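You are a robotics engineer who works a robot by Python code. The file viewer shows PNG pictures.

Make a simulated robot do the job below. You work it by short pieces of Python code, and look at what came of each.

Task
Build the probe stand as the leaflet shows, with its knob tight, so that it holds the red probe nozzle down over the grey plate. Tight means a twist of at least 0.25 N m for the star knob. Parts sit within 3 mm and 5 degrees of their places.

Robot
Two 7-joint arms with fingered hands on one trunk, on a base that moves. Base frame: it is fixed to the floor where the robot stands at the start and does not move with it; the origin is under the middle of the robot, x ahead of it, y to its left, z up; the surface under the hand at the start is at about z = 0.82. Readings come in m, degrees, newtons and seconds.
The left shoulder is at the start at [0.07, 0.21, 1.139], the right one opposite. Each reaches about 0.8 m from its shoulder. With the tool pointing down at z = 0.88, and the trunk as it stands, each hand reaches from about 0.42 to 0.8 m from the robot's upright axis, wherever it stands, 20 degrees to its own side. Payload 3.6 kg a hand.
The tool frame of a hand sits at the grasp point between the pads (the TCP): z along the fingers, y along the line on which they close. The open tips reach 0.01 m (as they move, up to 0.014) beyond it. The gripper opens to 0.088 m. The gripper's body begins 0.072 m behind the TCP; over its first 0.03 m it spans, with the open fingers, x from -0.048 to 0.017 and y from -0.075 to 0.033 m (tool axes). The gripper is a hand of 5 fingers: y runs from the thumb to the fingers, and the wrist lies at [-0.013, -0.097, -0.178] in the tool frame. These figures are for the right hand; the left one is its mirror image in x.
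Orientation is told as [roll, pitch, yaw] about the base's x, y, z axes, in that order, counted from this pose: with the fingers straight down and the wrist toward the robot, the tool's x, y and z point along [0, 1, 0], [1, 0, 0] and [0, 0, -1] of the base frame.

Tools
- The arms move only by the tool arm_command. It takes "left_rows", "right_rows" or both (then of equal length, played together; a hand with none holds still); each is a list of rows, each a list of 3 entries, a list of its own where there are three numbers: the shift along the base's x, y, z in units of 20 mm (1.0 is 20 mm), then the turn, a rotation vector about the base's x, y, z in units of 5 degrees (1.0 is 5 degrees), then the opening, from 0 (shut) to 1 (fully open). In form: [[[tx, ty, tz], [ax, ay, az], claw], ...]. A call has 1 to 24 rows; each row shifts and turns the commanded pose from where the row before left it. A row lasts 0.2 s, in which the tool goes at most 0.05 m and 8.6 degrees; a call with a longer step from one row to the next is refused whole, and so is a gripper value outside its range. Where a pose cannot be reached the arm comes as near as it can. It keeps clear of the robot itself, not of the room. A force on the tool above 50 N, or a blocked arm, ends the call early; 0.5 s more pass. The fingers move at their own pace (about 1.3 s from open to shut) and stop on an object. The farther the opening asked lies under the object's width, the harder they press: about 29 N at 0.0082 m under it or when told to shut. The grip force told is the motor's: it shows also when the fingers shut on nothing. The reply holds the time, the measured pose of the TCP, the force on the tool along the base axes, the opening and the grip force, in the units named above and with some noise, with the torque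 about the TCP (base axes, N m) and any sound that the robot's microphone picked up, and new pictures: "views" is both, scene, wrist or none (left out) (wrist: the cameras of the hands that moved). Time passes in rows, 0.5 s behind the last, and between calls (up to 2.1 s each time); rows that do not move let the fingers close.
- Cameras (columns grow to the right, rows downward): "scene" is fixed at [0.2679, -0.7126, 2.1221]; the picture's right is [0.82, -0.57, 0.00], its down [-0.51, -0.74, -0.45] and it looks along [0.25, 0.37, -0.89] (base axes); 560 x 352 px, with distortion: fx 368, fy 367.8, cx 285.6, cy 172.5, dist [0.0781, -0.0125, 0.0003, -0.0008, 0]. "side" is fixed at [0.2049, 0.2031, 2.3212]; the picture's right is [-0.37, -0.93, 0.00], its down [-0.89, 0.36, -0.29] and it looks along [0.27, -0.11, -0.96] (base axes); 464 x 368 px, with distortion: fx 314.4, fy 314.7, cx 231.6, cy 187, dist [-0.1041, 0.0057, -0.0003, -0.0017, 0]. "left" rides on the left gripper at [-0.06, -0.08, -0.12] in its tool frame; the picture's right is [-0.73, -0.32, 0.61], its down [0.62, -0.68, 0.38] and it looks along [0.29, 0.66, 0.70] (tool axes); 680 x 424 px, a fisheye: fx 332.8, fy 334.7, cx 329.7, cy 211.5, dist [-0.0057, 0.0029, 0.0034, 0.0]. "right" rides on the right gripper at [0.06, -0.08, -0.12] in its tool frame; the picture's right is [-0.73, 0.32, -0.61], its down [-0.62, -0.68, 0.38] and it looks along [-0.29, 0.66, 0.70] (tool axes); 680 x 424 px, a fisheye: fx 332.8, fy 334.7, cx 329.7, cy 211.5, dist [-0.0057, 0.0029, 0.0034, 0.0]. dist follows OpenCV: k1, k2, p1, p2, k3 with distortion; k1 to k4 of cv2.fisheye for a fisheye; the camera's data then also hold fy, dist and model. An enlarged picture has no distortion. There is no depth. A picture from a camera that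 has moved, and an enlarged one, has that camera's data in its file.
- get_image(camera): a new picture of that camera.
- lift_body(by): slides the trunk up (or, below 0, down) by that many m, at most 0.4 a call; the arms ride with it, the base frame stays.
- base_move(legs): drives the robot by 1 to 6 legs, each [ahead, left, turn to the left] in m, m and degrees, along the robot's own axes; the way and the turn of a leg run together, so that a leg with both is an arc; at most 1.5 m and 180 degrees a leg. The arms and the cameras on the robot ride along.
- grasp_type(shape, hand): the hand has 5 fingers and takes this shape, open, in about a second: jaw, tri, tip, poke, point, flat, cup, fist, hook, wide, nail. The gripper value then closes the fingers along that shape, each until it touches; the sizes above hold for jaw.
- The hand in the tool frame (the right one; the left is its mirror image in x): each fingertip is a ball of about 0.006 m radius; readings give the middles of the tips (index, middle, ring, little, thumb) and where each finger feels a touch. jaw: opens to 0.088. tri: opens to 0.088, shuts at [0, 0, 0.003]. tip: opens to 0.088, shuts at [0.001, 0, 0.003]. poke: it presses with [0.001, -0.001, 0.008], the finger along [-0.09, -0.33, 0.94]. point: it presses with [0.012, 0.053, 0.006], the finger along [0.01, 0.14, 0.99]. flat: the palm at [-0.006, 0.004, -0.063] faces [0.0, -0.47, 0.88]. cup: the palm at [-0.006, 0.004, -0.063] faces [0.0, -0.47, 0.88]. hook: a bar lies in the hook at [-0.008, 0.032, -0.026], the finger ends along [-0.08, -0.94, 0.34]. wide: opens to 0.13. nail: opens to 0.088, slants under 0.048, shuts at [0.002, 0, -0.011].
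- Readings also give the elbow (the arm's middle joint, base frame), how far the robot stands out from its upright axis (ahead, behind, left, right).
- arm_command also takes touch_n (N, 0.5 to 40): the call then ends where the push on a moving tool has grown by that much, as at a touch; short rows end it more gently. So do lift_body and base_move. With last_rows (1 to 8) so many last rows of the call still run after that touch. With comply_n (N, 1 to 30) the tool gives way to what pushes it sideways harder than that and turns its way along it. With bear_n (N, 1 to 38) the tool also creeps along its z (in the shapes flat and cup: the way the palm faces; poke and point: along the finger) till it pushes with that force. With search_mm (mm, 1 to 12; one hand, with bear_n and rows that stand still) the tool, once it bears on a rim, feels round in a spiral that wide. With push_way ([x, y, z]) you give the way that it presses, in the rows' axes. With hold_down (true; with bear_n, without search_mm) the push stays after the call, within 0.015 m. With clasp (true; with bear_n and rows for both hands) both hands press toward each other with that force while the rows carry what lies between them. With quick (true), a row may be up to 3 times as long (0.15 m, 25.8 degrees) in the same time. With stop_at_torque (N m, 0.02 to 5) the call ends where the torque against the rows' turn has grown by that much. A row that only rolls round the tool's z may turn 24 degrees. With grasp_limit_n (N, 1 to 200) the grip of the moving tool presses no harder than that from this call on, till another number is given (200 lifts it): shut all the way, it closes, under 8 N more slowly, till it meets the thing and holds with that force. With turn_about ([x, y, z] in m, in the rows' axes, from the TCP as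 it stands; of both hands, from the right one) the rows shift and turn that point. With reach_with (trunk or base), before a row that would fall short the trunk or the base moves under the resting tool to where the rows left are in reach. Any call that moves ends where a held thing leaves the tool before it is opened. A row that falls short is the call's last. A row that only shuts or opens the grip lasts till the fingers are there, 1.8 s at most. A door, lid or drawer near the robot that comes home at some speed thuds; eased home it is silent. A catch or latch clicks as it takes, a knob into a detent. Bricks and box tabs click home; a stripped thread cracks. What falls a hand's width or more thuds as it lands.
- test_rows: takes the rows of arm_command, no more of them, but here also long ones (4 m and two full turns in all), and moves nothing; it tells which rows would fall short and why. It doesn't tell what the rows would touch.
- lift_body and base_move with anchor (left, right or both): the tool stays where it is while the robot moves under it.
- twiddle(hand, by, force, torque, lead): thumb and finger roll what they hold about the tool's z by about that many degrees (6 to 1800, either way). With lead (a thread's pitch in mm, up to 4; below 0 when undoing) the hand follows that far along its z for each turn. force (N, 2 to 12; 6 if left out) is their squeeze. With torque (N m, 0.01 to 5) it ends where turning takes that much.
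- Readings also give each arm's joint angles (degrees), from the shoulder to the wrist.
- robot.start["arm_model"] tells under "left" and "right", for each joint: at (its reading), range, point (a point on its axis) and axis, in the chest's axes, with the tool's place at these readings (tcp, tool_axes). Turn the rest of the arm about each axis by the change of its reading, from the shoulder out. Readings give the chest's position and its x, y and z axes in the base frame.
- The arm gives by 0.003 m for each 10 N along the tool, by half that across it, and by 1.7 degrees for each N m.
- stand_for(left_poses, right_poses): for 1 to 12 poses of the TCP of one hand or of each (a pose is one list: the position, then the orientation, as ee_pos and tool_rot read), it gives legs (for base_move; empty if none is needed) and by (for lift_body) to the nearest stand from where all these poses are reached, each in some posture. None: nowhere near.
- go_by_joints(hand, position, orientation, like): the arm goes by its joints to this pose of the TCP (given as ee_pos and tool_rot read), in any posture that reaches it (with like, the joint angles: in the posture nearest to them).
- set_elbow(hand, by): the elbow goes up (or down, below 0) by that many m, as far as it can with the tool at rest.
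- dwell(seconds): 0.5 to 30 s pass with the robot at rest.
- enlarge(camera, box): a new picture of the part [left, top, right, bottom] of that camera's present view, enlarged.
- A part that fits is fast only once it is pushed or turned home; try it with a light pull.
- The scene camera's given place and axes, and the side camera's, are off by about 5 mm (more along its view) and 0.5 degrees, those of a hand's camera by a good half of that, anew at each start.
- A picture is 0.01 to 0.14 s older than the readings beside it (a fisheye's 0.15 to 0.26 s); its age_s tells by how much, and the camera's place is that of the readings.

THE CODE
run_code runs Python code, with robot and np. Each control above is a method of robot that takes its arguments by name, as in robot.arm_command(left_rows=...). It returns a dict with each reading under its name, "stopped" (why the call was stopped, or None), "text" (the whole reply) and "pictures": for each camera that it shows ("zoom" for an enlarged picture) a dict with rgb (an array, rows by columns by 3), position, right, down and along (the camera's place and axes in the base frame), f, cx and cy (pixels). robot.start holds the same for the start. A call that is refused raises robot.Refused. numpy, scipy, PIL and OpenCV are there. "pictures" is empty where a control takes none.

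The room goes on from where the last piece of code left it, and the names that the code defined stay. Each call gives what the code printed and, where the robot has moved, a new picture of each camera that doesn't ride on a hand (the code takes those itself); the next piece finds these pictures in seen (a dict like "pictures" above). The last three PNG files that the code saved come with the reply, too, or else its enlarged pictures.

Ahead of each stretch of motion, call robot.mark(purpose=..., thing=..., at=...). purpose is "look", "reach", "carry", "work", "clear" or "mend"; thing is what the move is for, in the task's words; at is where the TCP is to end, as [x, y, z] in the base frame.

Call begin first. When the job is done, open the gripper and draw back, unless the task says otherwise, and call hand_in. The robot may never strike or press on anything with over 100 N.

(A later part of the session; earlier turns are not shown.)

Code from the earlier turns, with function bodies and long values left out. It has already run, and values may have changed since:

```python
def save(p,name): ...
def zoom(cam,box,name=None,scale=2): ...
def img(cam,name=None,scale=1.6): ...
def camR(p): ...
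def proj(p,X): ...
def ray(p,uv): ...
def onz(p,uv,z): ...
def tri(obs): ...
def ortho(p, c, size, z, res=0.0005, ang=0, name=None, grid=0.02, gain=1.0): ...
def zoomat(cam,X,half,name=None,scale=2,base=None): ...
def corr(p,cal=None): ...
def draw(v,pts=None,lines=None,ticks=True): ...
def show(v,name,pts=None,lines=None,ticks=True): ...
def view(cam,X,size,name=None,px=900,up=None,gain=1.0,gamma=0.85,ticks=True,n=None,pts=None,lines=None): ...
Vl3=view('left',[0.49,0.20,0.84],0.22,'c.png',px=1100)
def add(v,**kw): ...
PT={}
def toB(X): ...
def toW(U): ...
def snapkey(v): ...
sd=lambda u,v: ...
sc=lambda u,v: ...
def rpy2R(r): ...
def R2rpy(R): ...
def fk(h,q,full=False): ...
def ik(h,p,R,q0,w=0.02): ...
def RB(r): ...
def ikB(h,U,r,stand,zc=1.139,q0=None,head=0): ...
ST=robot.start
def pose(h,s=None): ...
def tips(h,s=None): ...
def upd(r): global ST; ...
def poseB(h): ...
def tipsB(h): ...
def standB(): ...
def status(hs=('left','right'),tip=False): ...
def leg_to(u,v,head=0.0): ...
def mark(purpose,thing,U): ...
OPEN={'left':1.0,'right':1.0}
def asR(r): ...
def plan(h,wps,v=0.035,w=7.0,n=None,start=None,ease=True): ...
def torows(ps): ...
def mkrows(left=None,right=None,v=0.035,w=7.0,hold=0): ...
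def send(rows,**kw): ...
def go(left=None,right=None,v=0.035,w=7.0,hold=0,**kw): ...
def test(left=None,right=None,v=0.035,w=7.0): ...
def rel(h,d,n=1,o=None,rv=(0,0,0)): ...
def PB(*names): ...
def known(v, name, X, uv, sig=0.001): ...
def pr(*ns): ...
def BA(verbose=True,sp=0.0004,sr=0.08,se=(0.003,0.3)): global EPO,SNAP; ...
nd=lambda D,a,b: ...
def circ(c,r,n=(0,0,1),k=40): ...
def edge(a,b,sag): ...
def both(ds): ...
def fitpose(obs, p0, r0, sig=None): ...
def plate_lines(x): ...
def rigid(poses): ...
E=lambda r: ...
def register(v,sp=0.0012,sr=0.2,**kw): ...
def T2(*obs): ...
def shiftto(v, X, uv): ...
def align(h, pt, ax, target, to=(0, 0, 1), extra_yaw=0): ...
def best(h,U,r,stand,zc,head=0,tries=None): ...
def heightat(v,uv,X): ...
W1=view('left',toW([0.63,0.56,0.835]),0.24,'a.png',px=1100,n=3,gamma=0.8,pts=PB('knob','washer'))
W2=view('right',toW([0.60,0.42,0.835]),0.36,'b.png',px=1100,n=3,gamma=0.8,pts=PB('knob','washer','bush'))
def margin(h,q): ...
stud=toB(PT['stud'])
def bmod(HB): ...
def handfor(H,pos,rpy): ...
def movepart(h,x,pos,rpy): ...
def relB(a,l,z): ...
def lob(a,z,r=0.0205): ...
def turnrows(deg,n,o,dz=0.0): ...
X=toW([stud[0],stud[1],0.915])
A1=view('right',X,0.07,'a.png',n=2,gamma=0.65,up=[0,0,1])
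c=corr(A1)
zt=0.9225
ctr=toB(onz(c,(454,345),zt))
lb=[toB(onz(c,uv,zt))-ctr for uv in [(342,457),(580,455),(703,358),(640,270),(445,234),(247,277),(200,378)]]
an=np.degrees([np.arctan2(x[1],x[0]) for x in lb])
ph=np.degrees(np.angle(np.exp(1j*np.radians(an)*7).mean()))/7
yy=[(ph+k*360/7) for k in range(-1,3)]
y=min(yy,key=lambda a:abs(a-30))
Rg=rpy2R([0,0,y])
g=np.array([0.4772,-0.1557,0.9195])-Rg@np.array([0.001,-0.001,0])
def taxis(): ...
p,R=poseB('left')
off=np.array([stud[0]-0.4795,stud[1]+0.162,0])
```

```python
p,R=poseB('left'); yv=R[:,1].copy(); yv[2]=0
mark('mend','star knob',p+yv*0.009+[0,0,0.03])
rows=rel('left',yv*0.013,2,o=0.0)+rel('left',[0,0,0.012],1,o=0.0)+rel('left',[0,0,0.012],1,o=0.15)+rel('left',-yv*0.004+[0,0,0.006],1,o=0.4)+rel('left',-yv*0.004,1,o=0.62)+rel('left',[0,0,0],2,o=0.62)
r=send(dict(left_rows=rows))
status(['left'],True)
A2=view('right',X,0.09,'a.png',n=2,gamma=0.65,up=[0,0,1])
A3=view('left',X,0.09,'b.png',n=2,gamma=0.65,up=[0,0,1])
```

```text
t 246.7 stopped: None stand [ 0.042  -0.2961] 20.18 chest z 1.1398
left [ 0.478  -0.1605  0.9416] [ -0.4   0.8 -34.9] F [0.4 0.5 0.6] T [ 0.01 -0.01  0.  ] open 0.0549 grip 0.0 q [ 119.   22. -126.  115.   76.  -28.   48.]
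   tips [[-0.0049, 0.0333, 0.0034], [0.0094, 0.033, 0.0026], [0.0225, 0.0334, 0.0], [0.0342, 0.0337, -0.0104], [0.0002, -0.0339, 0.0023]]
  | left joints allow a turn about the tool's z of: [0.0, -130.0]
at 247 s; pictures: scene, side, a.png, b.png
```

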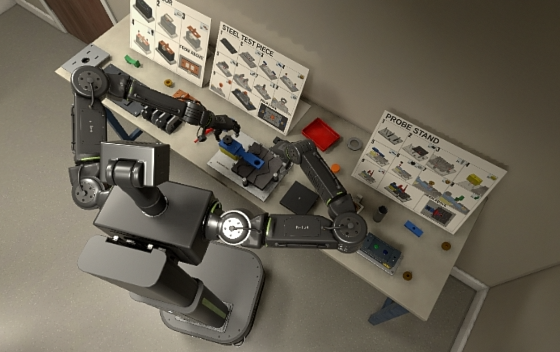

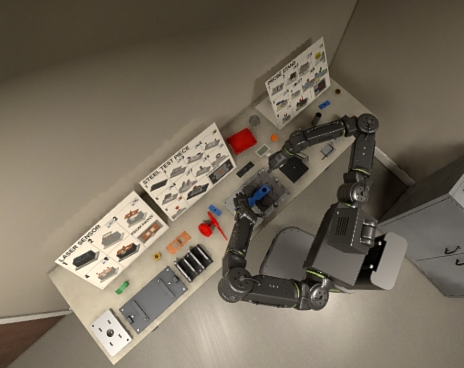

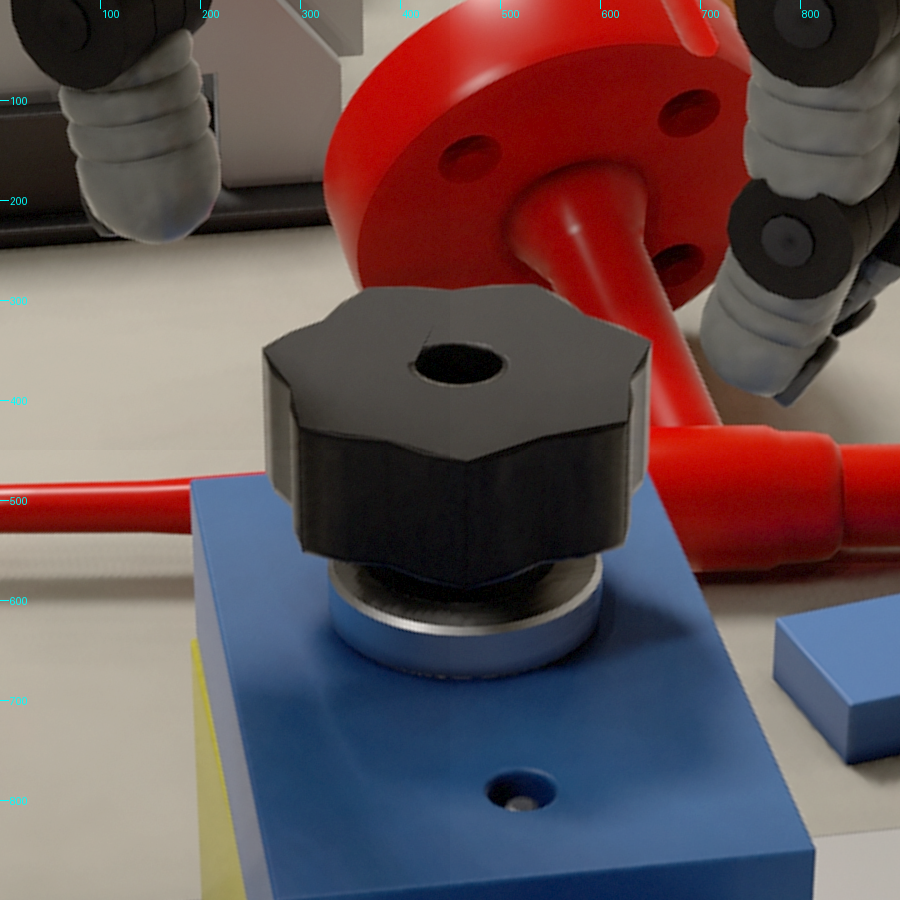

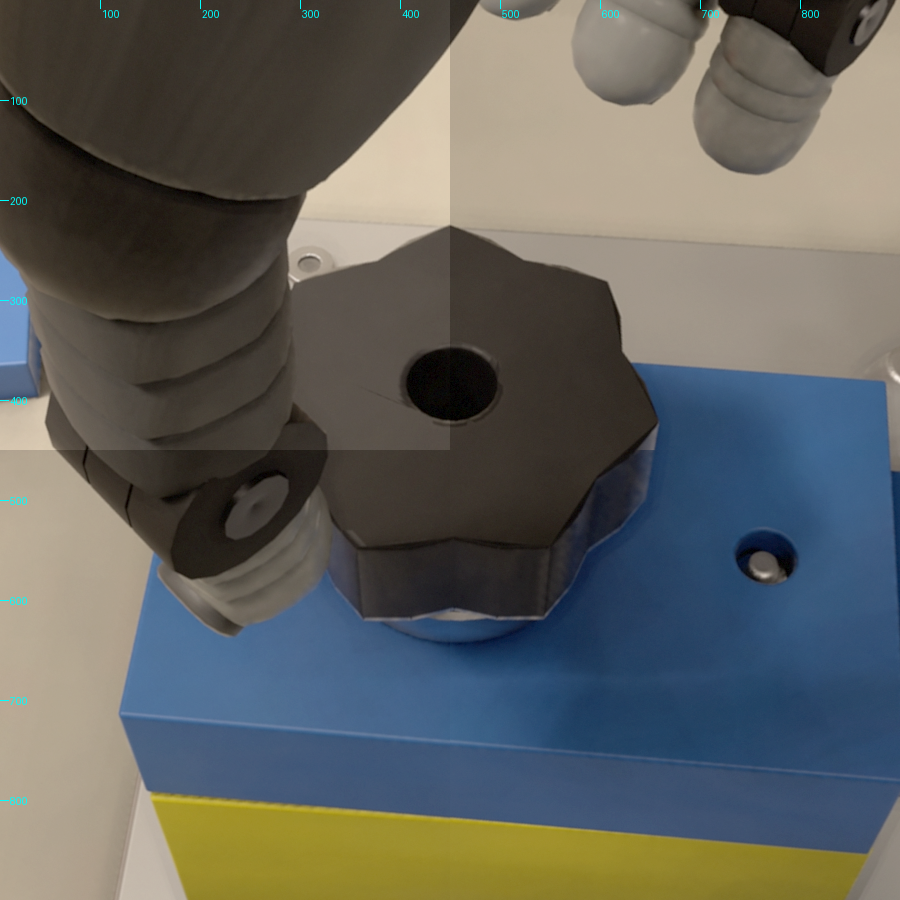

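```python
A4=view('right',toW([stud[0],stud[1],0.903]),0.04,'a.png',n=1,gamma=0.45,up=[0,0,1])
print(T2((A2,(459,364)),(A3,(451,384))))
kc=T2((A2,(459,364)),(A3,(451,384)))[0]
cc=corr(A3); zt=kc[2]
ctr=toB(onz(cc,(451,384),zt)); lb=[toB(onz(cc,uv,zt))-ctr for uv in [(450,226),(608,282),(659,423),(551,547),(360,547)]]
an=np.degrees([np.arctan2(x[1],x[0]) for x in lb]); print(ctr,an.round(0),[round(np.linalg.norm(x),4) for x in lb])
ph=np.degrees(np.angle(np.exp(1j*np.radians(an)*7).mean()))/7; print([(ph+k*360/7) for k in range(-1,3)])
print(T2((A2,(521,790)),(A3,(766,555))))
```

```text
(array([ 0.478 , -0.1556,  0.9246]), array([0.2, 0.2]))
[ 0.4782 -0.1556  0.9246] [   5.  -47.  -99. -149.  160.] [np.float64(0.0199), np.float64(0.0201), np.float64(0.0202), np.float64(0.0202), np.float64(0.0199)]
[np.float64(-46.54869281276484), np.float64(4.879878615806591), np.float64(56.30845004437802), np.float64(107.73702147294945)]
(array([ 0.4779, -0.1897,  0.8968]), array([0.2, 0.2]))
at 247 s; pictures: a.png
```

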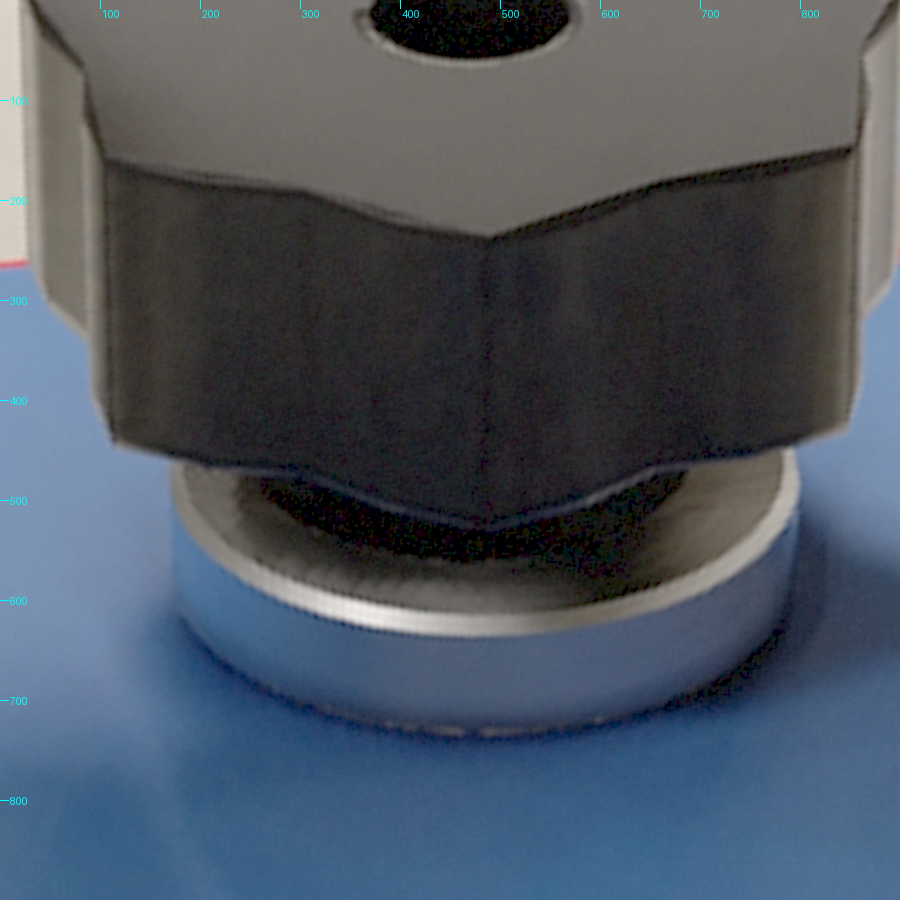

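```python
y=56.3
Rg=rpy2R([0,0,y]); g=np.array([0.4773,-0.1556,0.9198])-Rg@np.array([0.0015,-0.001,0])
mark('reach','star knob',g)
r=go(left=[(g+[0,0,0.018],[0,0,25],0.62),(g,Rg,0.6)],w=8,hold=1)
status(['left'],True); print(g)
A2=view('right',X,0.09,'a.png',n=2,gamma=0.65,up=[0,0,1])
A3=view('left',X,0.09,'b.png',n=2,gamma=0.65,up=[0,0,1])
```

```text
t 249.9 stopped: None stand [ 0.042  -0.2961] 20.18 chest z 1.1403
left [ 0.4792 -0.1565  0.9188] [-0.2 -0.3 56.3] F [-0.2  0.2  0.7] T [-0.03  0.    0.01] open 0.0537 grip 0.2 q [ 116.   -2. -122.  105.   83.  -80.  140.]
   tips [[-0.0055, 0.0322, 0.0034], [0.0092, 0.0318, 0.0032], [0.0237, 0.0331, 0.0003], [0.0362, 0.0341, -0.0112], [0.0, -0.0334, 0.0023]]
  | left joints allow a turn about the tool's z of: [100.0, -40.0]
[ 0.4791 -0.1556  0.9198]
at 250 s; pictures: scene, side, a.png, b.png
```

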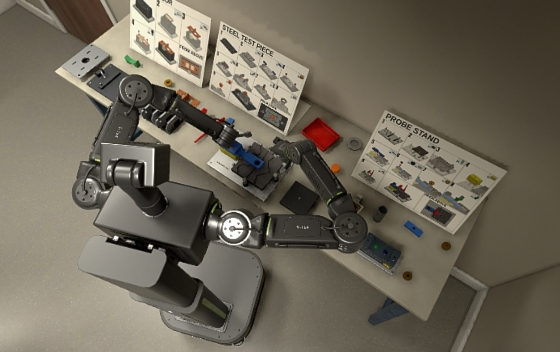

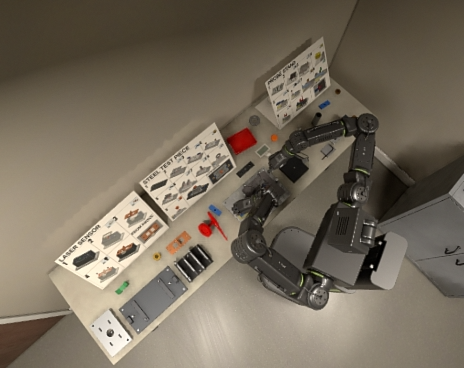

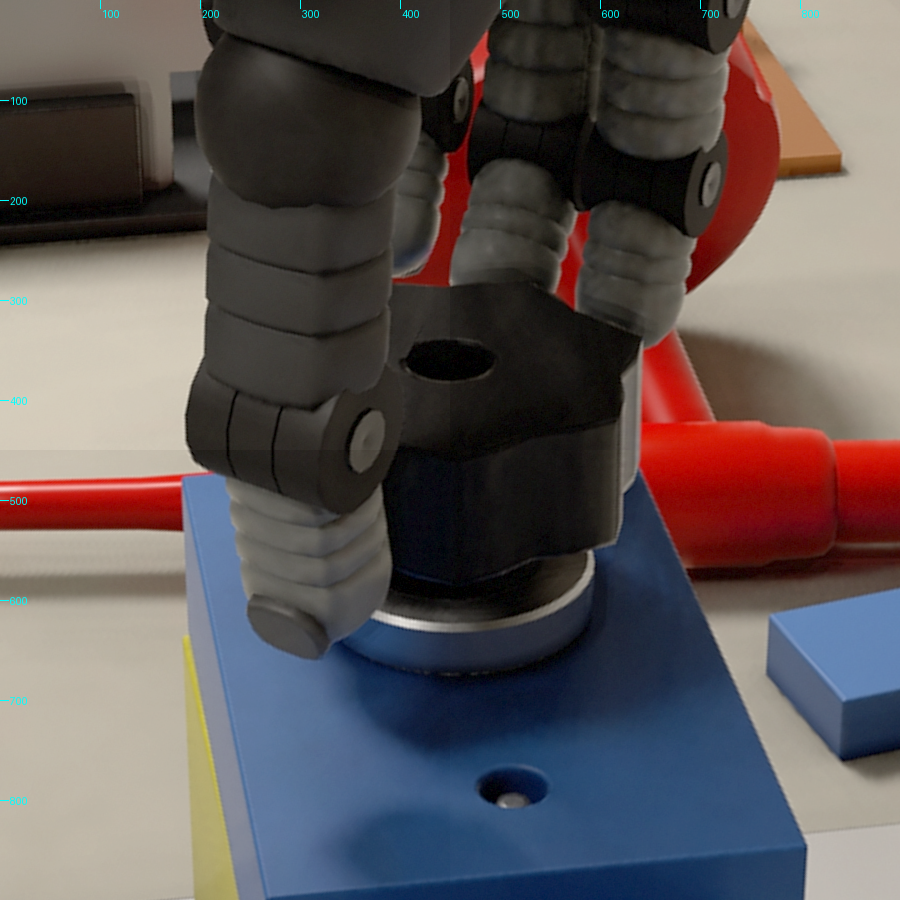

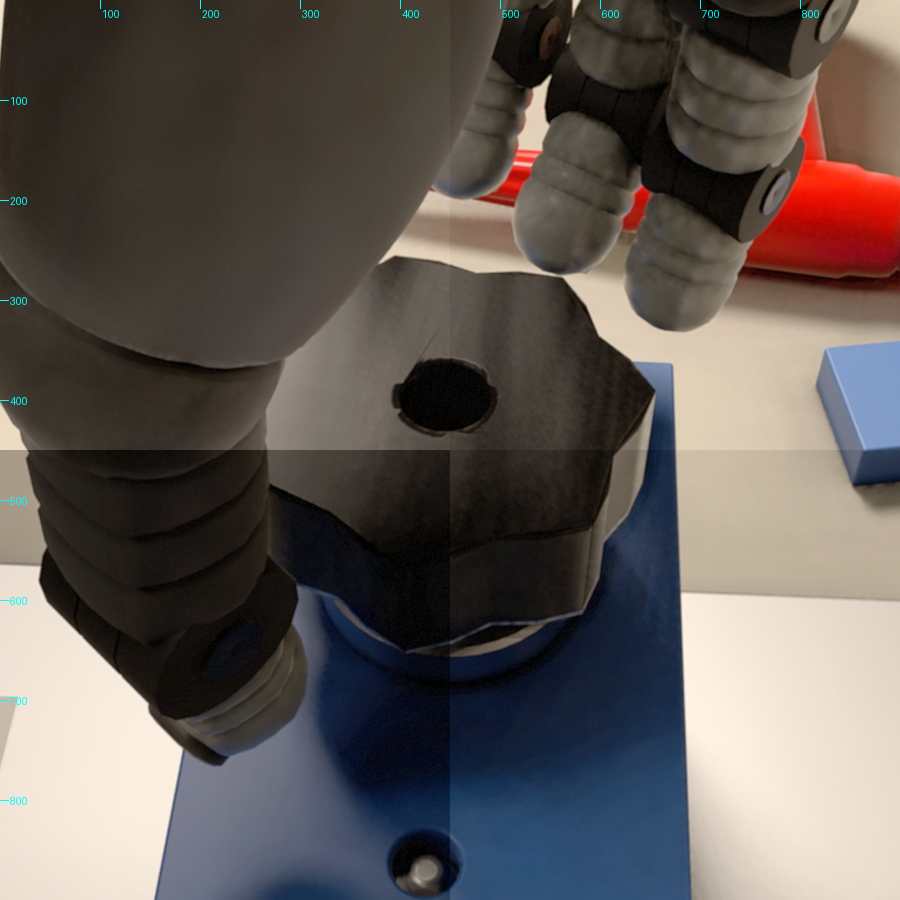

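```python
mark('work','star knob',g)
send(dict(left_rows=rel('left',[0,0,0],1,o=0)),grasp_limit_n=24)
status(['left'],True)
F0=toB(ST['left_force'])
if np.linalg.norm(F0)<9 and ST['left_opening']>0.025:
    p,R=poseB('left'); off=R@np.array([0.0015,-0.001,0]); off[2]=0
    r=send(dict(left_rows=turnrows(-100,17,0,dz=-0.0003)),stop_at_torque=0.25,turn_about=[float(x) for x in toW(off)])
    status(['left'],True); print('axis torque',taxis())
A4=view('right',toW([stud[0],stud[1],0.91]),0.06,'a.png',n=1,gamma=0.5,up=[0,0,1])
```

```text
t 251.7 stopped: None stand [ 0.042  -0.2961] 20.18 chest z 1.1403
left [ 0.4787 -0.1564  0.9185] [-0.1 -0.3 56.2] F [-1.4 -1.3  0.5] T [ 0.03 -0.01 -0.03] open 0.0265 grip 23.6 q [ 116.   -2. -122.  105.   83.  -80.  140.]
   tips [[-0.0059, 0.0219, 0.0031], [0.009, 0.0215, 0.0029], [0.0224, 0.0147, 0.0002], [0.0349, 0.0164, -0.0098], [0.0001, -0.0224, 0.002]]
  | left_touch: [[-0.005, 0.0192, 0.0032], [0.007, 0.0188, 0.0033], -, -, [-0.0001, -0.019, 0.0029]]
  | left joints allow a turn about the tool's z of: [100.0, -40.0]
t 253.5 stopped: stopped in row 5 (left hand): the torque grew by the amount asked; the commanded pose is now the measured one stand [ 0.0421 -0.2962] 20.18 chest z 1.1407
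left [ 0.4776 -0.1561  0.9201] [ 0.2 -0.5 33.9] F [-1.2 -0.1 -1.2] T [ 0.03 -0.    0.27] open 0.0249 grip 24.1 q [ 119.    3. -125.  114.   71.  -69.  128.]
   tips [[-0.0059, 0.0219, 0.0031], [0.0107, 0.0212, 0.0047], [0.0224, 0.0147, 0.0002], [0.0349, 0.0164, -0.0098], [-0.004, -0.0221, 0.0034]]
  | left_touch: [[-0.0054, 0.0188, 0.0027], [0.0076, 0.0179, 0.0039], -, -, [-0.0033, -0.0183, 0.0029]]
  | left joints allow a turn about the tool's z of: [70.0, -70.0]
  | stopped in row 5 (left hand): the torque grew by the amount asked; the commanded pose is now the measured one
axis torque 0.2692727393924131
at 253 s; pictures: scene, side, a.png
```

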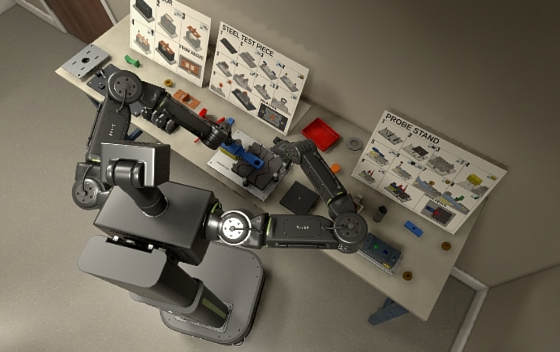

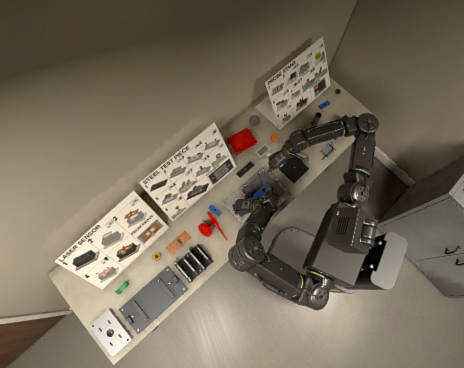

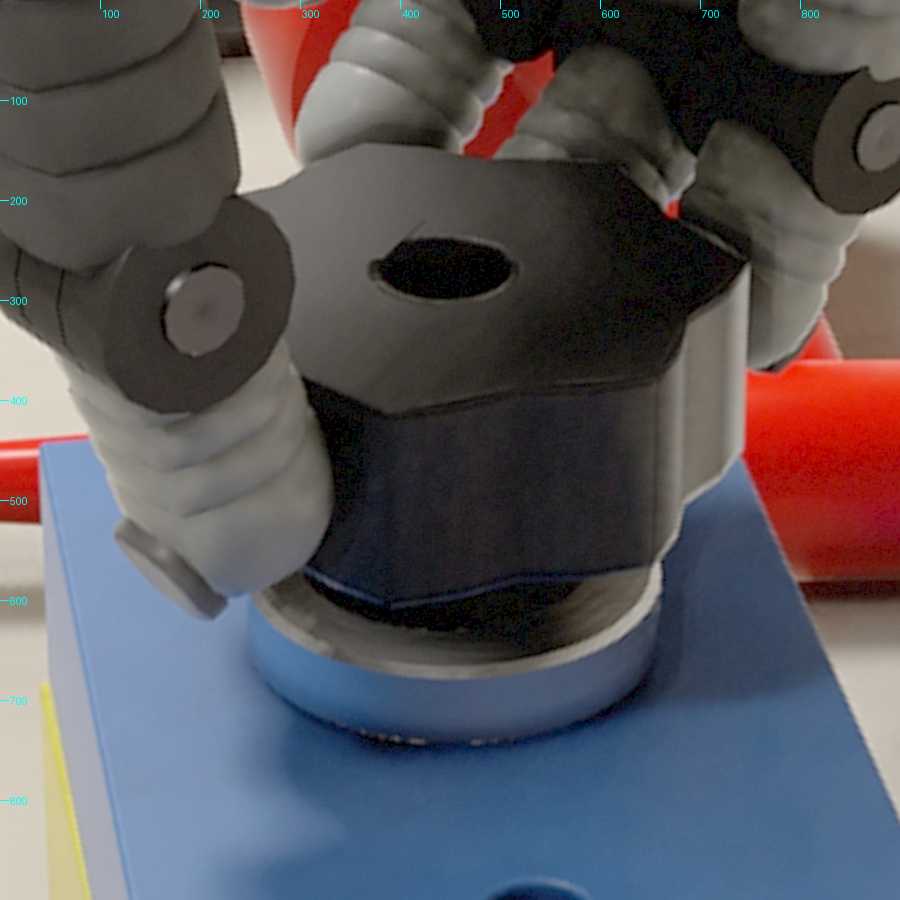

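```python
p,R=poseB('left'); off=R@np.array([0.002,-0.001,0]); off[2]=0
mark('work','star knob',p)
rows=turnrows(-12,7,0)+[[[0,0,0],[0,0,0],0.0]]*3
r=send(dict(left_rows=rows),stop_at_torque=0.18,grasp_limit_n=200,turn_about=[float(x) for x in toW(off)])
status(['left'],True); print('axis torque',taxis())
A5=view('right',toW([stud[0],stud[1],0.91]),0.06,'a.png',n=1,gamma=0.5,up=[0,0,1])
```

```text
t 256.0 stopped: None stand [ 0.042  -0.2961] 20.18 chest z 1.1407
left [ 0.4786 -0.1567  0.9196] [ 0.  -0.3 22.2] F [ 1.6 -5.5  0.5] T [ 0.04 -0.    0.32] open 0.0257 grip 29.3 q [ 117.    8. -124.  117.   63.  -66.  120.]
   tips [[-0.003, 0.0219, 0.0031], [0.009, 0.0222, 0.0027], [0.0224, 0.0147, 0.0002], [0.0349, 0.0164, -0.0098], [-0.0008, -0.0223, 0.0021]]
  | left_touch: [[-0.0022, 0.0205, 0.0027], [0.0095, 0.0197, 0.0031], -, -, [-0.001, -0.0191, 0.0023]]
  | left joints allow a turn about the tool's z of: [60.0, -80.0]
axis torque 0.3131205390776506
at 256 s; pictures: scene, side, a.png
```

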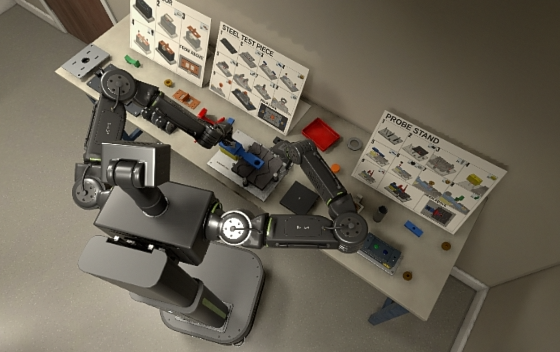

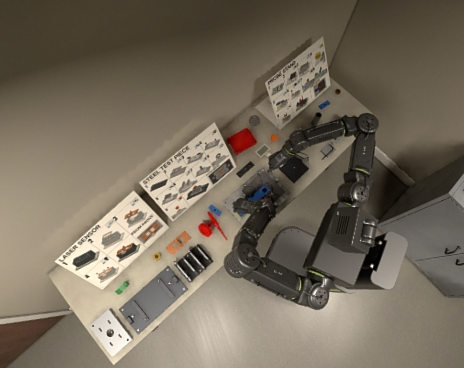

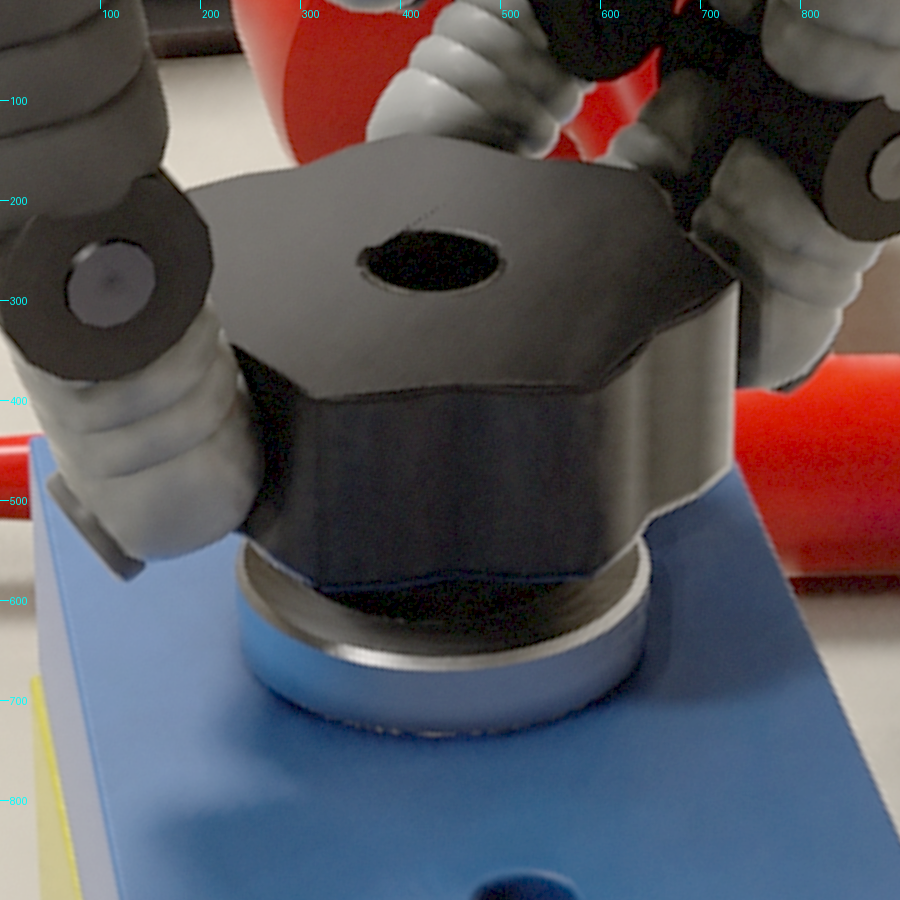

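```python
p,R=poseB('left'); off=R@np.array([0.002,-0.001,0]); off[2]=0
rows=turnrows(-16,6,0)+[[[0,0,0],[0,0,0],0.0]]*3
r=send(dict(left_rows=rows),stop_at_torque=0.16,turn_about=[float(x) for x in toW(off)])
status(['left'],True); print('axis torque',taxis())
A5=view('right',toW([stud[0],stud[1],0.91]),0.06,'a.png',n=1,gamma=0.5,up=[0,0,1])
A6=view('right',toW([0.477,-0.245,0.885]),0.2,'b.png',n=3,px=1000,pts=PB('stud','P1','P2','P3','P4'))
```

```text
t 258.3 stopped: None stand [ 0.042  -0.2961] 20.18 chest z 1.1415
left [ 0.4781 -0.1566  0.9198] [ 0.  -0.3  6.2] F [ 0.6 -6.9 -0.5] T [ 0.03 -0.04  0.37] open 0.0257 grip 28.6 q [ 115.   14. -123.  119.   56.  -59.  105.]
   tips [[-0.003, 0.0219, 0.0031], [0.009, 0.0222, 0.0027], [0.0224, 0.0147, 0.0002], [0.0349, 0.0164, -0.0098], [-0.0018, -0.0226, 0.002]]
  | left_touch: [[-0.0008, 0.0201, 0.0034], [0.0074, 0.0196, 0.0029], -, -, [-0.0008, -0.0197, 0.002]]
  | left joints allow a turn about the tool's z of: [50.0, -90.0]
axis torque 0.3632582270669778
at 258 s; pictures: scene, side, a.png, b.png
```

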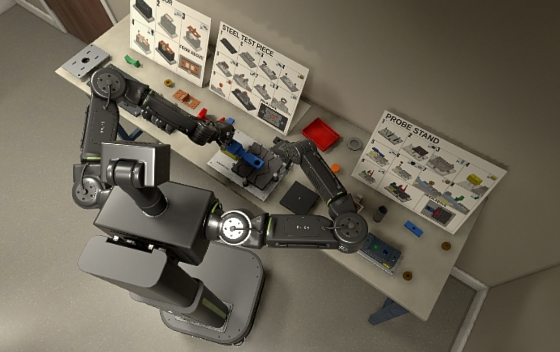

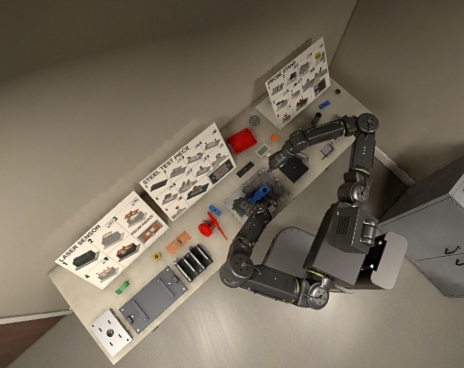

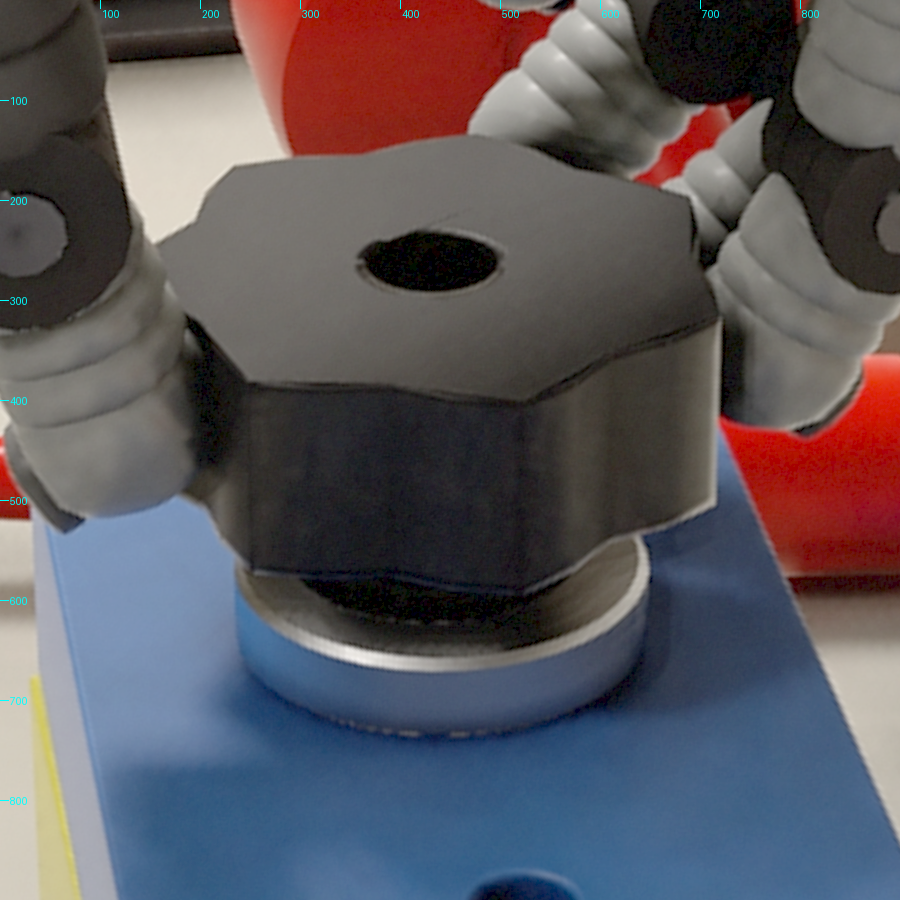

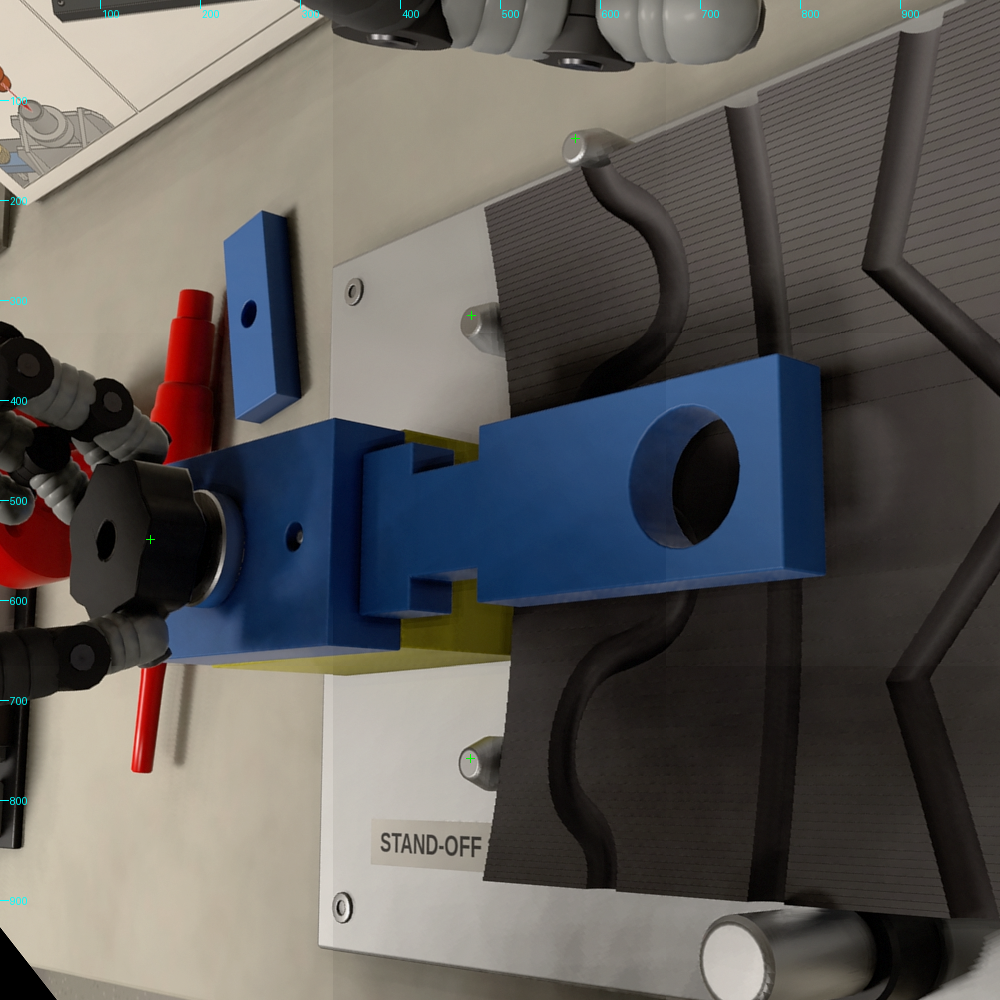

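```python
for k in ['FL','FR','NL','NR','P1','P2','P3','P4','HS','HS2','SK1','SK2','bush']: print(k,toB(PT[k]), proj(corr(A6),PT[k][None]).round(0))
Z1=view('right',toW([0.475,-0.296,0.887]),0.06,'a.png',n=2)
show(W1,'b.png'); show(W2,'c.png')
```

```text
FL [ 0.5654 -0.1252  0.8333] [[354. 286.]]
FR [ 0.5644 -0.3853  0.8332] [[1305. -100.]]
NL [ 0.3892 -0.1244  0.8335] [[341. 903.]]
NR [ 0.3883 -0.3846  0.8333] [[1433. 1020.]]
P1 [ 0.5586 -0.2493  0.8665] [[575. 139.]]
P2 [ 0.5581 -0.3451  0.8665] [[980. -41.]]
P3 [ 0.5268 -0.2154  0.8664] [[472. 316.]]
P4 [ 0.4265 -0.2151  0.8665] [[470. 759.]]
HS [ 0.6267 -0.3176  0.8353] [[ 914. -232.]]
HS2 [ 0.5004 -0.6968  0.8358] [[-576475.  136706.]]
SK1 [ 0.3929 -0.2967  0.8485] [[845. 944.]]
SK2 [ 0.4762 -0.3806  0.8474] [[1300.  409.]]
bush [0.5916 0.2863 0.8394] [[-149.  437.]]
at 258 s; pictures: a.png, b.png, c.png
```

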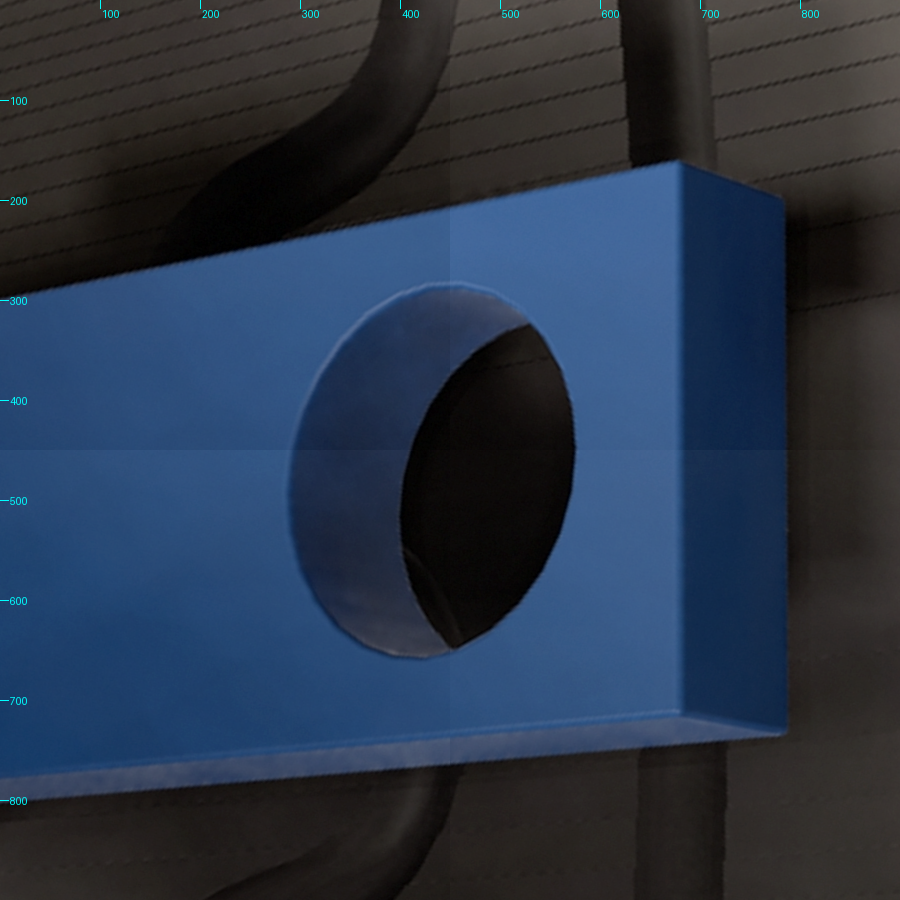

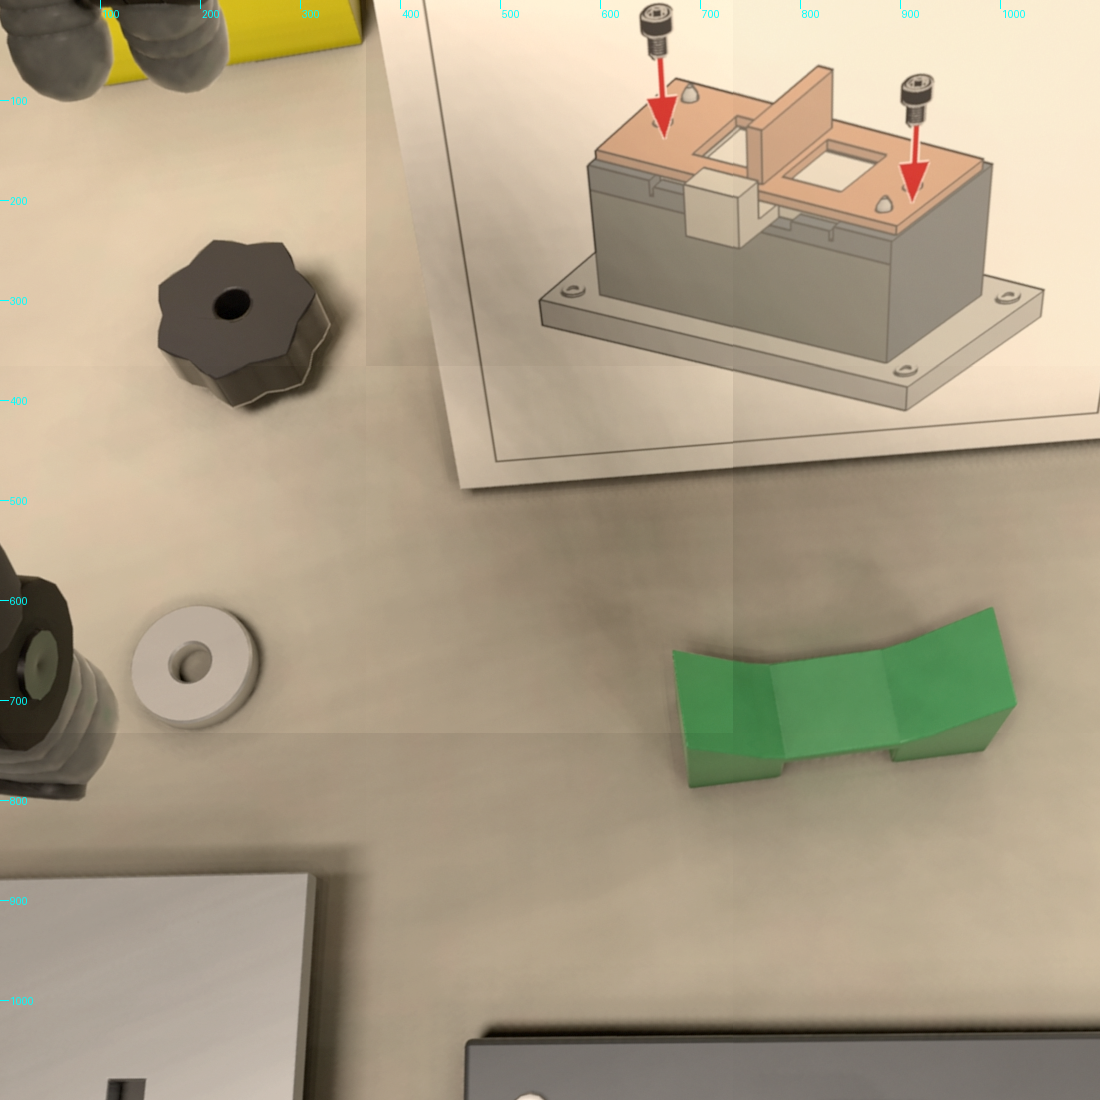

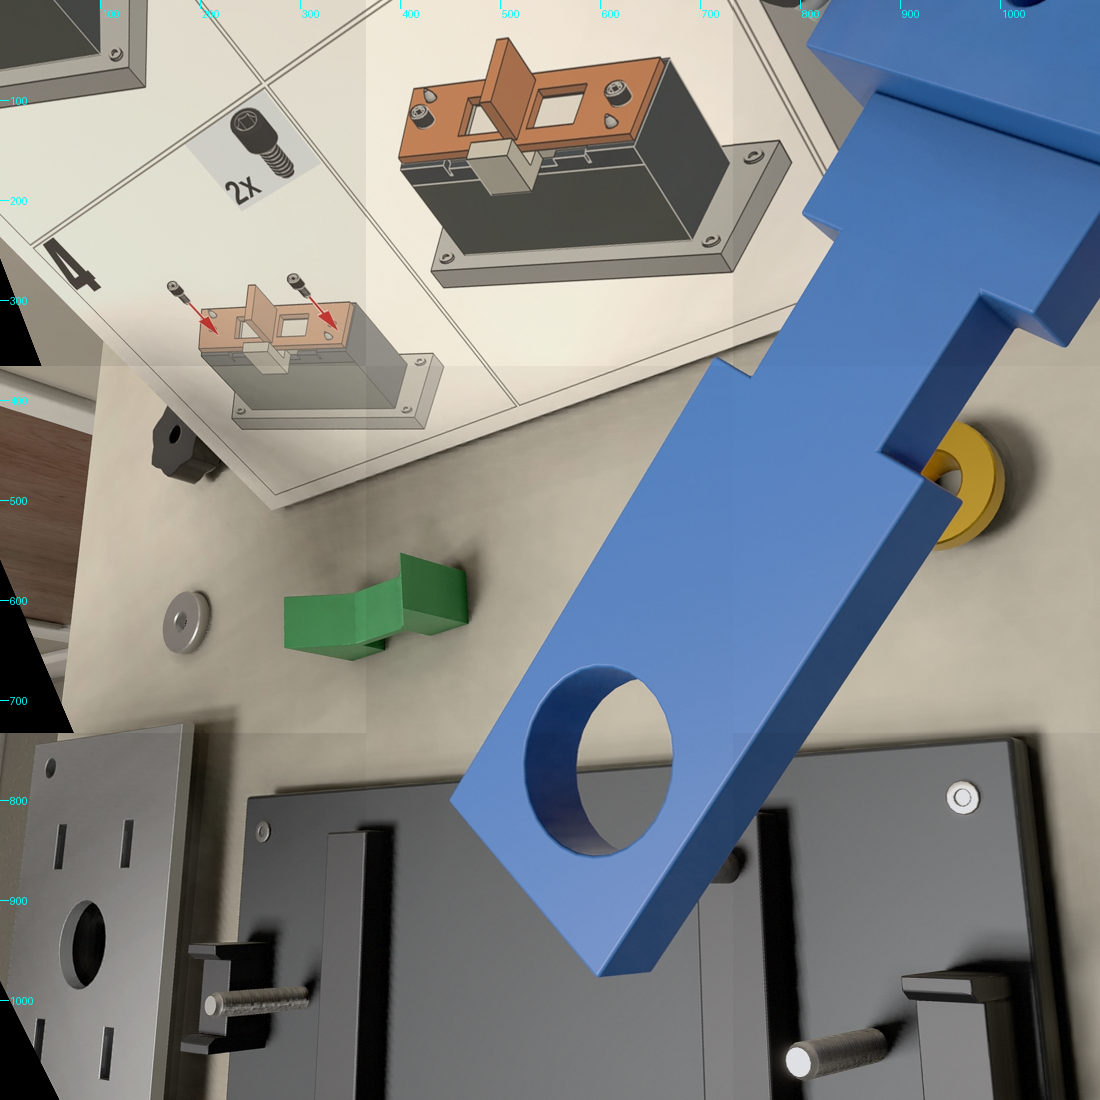

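```python
A6r=register(A6,FL=(353,291),NL=(343,907),P1=(575,148),P3=(470,323),P4=(470,762))
cc=corr(A6r)
pts=dict(tipF=(779,354),tipN=(781,568),n1F=(480,427),n1N=(478,597),n2F=(413,444),n2N=(411,607),n2Fi=(413,473),n2Ni=(411,578),hole=(682,477))
Q={k:toB(onz(cc,v,0.887)) for k,v in pts.items()}
for k in Q: print(k,Q[k])
print('thick',toB(onz(cc,(335,419),0.895)),toB(onz(cc,(330,645),0.895)),toB(onz(cc,(294,536),0.895)))
# saddle
sp=dict(FL=((673,650),(285,597)),NL=((688,745),(285,647)),FR=((992,607),(401,553)),NR=((1016,704),(402,633)),mFL=((772,664),(355,593)),mNL=((784,758),(358,643)),mFR=((884,650),None),bNR=((984,750),(438,637)),bNL=((690,787),(352,660)))
for k,(a,b) in sp.items():
    if b: print(k,T2((W1,a),(W2,b)))
```

```text
reg [-0.02  0.05 -0.13] [ 0.7 -1.3  1.2] res mm 0.34
tipF [ 0.4924 -0.3161  0.887 ]
tipN [ 0.4566 -0.3147  0.887 ]
n1F [ 0.4938 -0.2413  0.887 ]
n1N [ 0.459  -0.2406  0.887 ]
n2F [ 0.494  -0.2197  0.887 ]
n2N [ 0.4589 -0.2194  0.887 ]
n2Fi [ 0.4877 -0.2198  0.887 ]
n2Ni [ 0.465  -0.2193  0.887 ]
hole [ 0.4749 -0.2944  0.887 ]
thick [ 0.5016 -0.2022  0.895 ] [ 0.4516 -0.2018  0.895 ] [ 0.4772 -0.1873  0.895 ]
FL (array([0.5996, 0.5341, 0.8518]), array([0.5, 0.5]))
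NL (array([0.5803, 0.532 , 0.852 ]), array([0.5, 0.5]))
FR (array([0.6055, 0.4722, 0.8522]), array([0.7, 0.7]))
NR (array([0.5813, 0.4708, 0.8529]), array([4.9, 4.9]))
mFL (array([0.6013, 0.514 , 0.8352]), array([0.6, 0.6]))
mNL (array([0.5821, 0.5128, 0.8335]), array([0.4, 0.4]))
bNR (array([0.5809, 0.4732, 0.8323]), array([2.1, 2.1]))
bNL (array([0.5802, 0.532 , 0.8191]), array([0.4, 0.4]))
at 258 s; pictures: none, as the robot has not moved
```

```python
Xp=toW([0.50,0.02,0.845])
Pa=view('left',Xp,0.2,'a.png',n=3,px=1000)
Pb=view('side',Xp,0.2,'b.png',n=1,px=1000)
show(Vl3,'c.png')
```

```text
at 258 s; pictures: a.png, b.png, c.png
```

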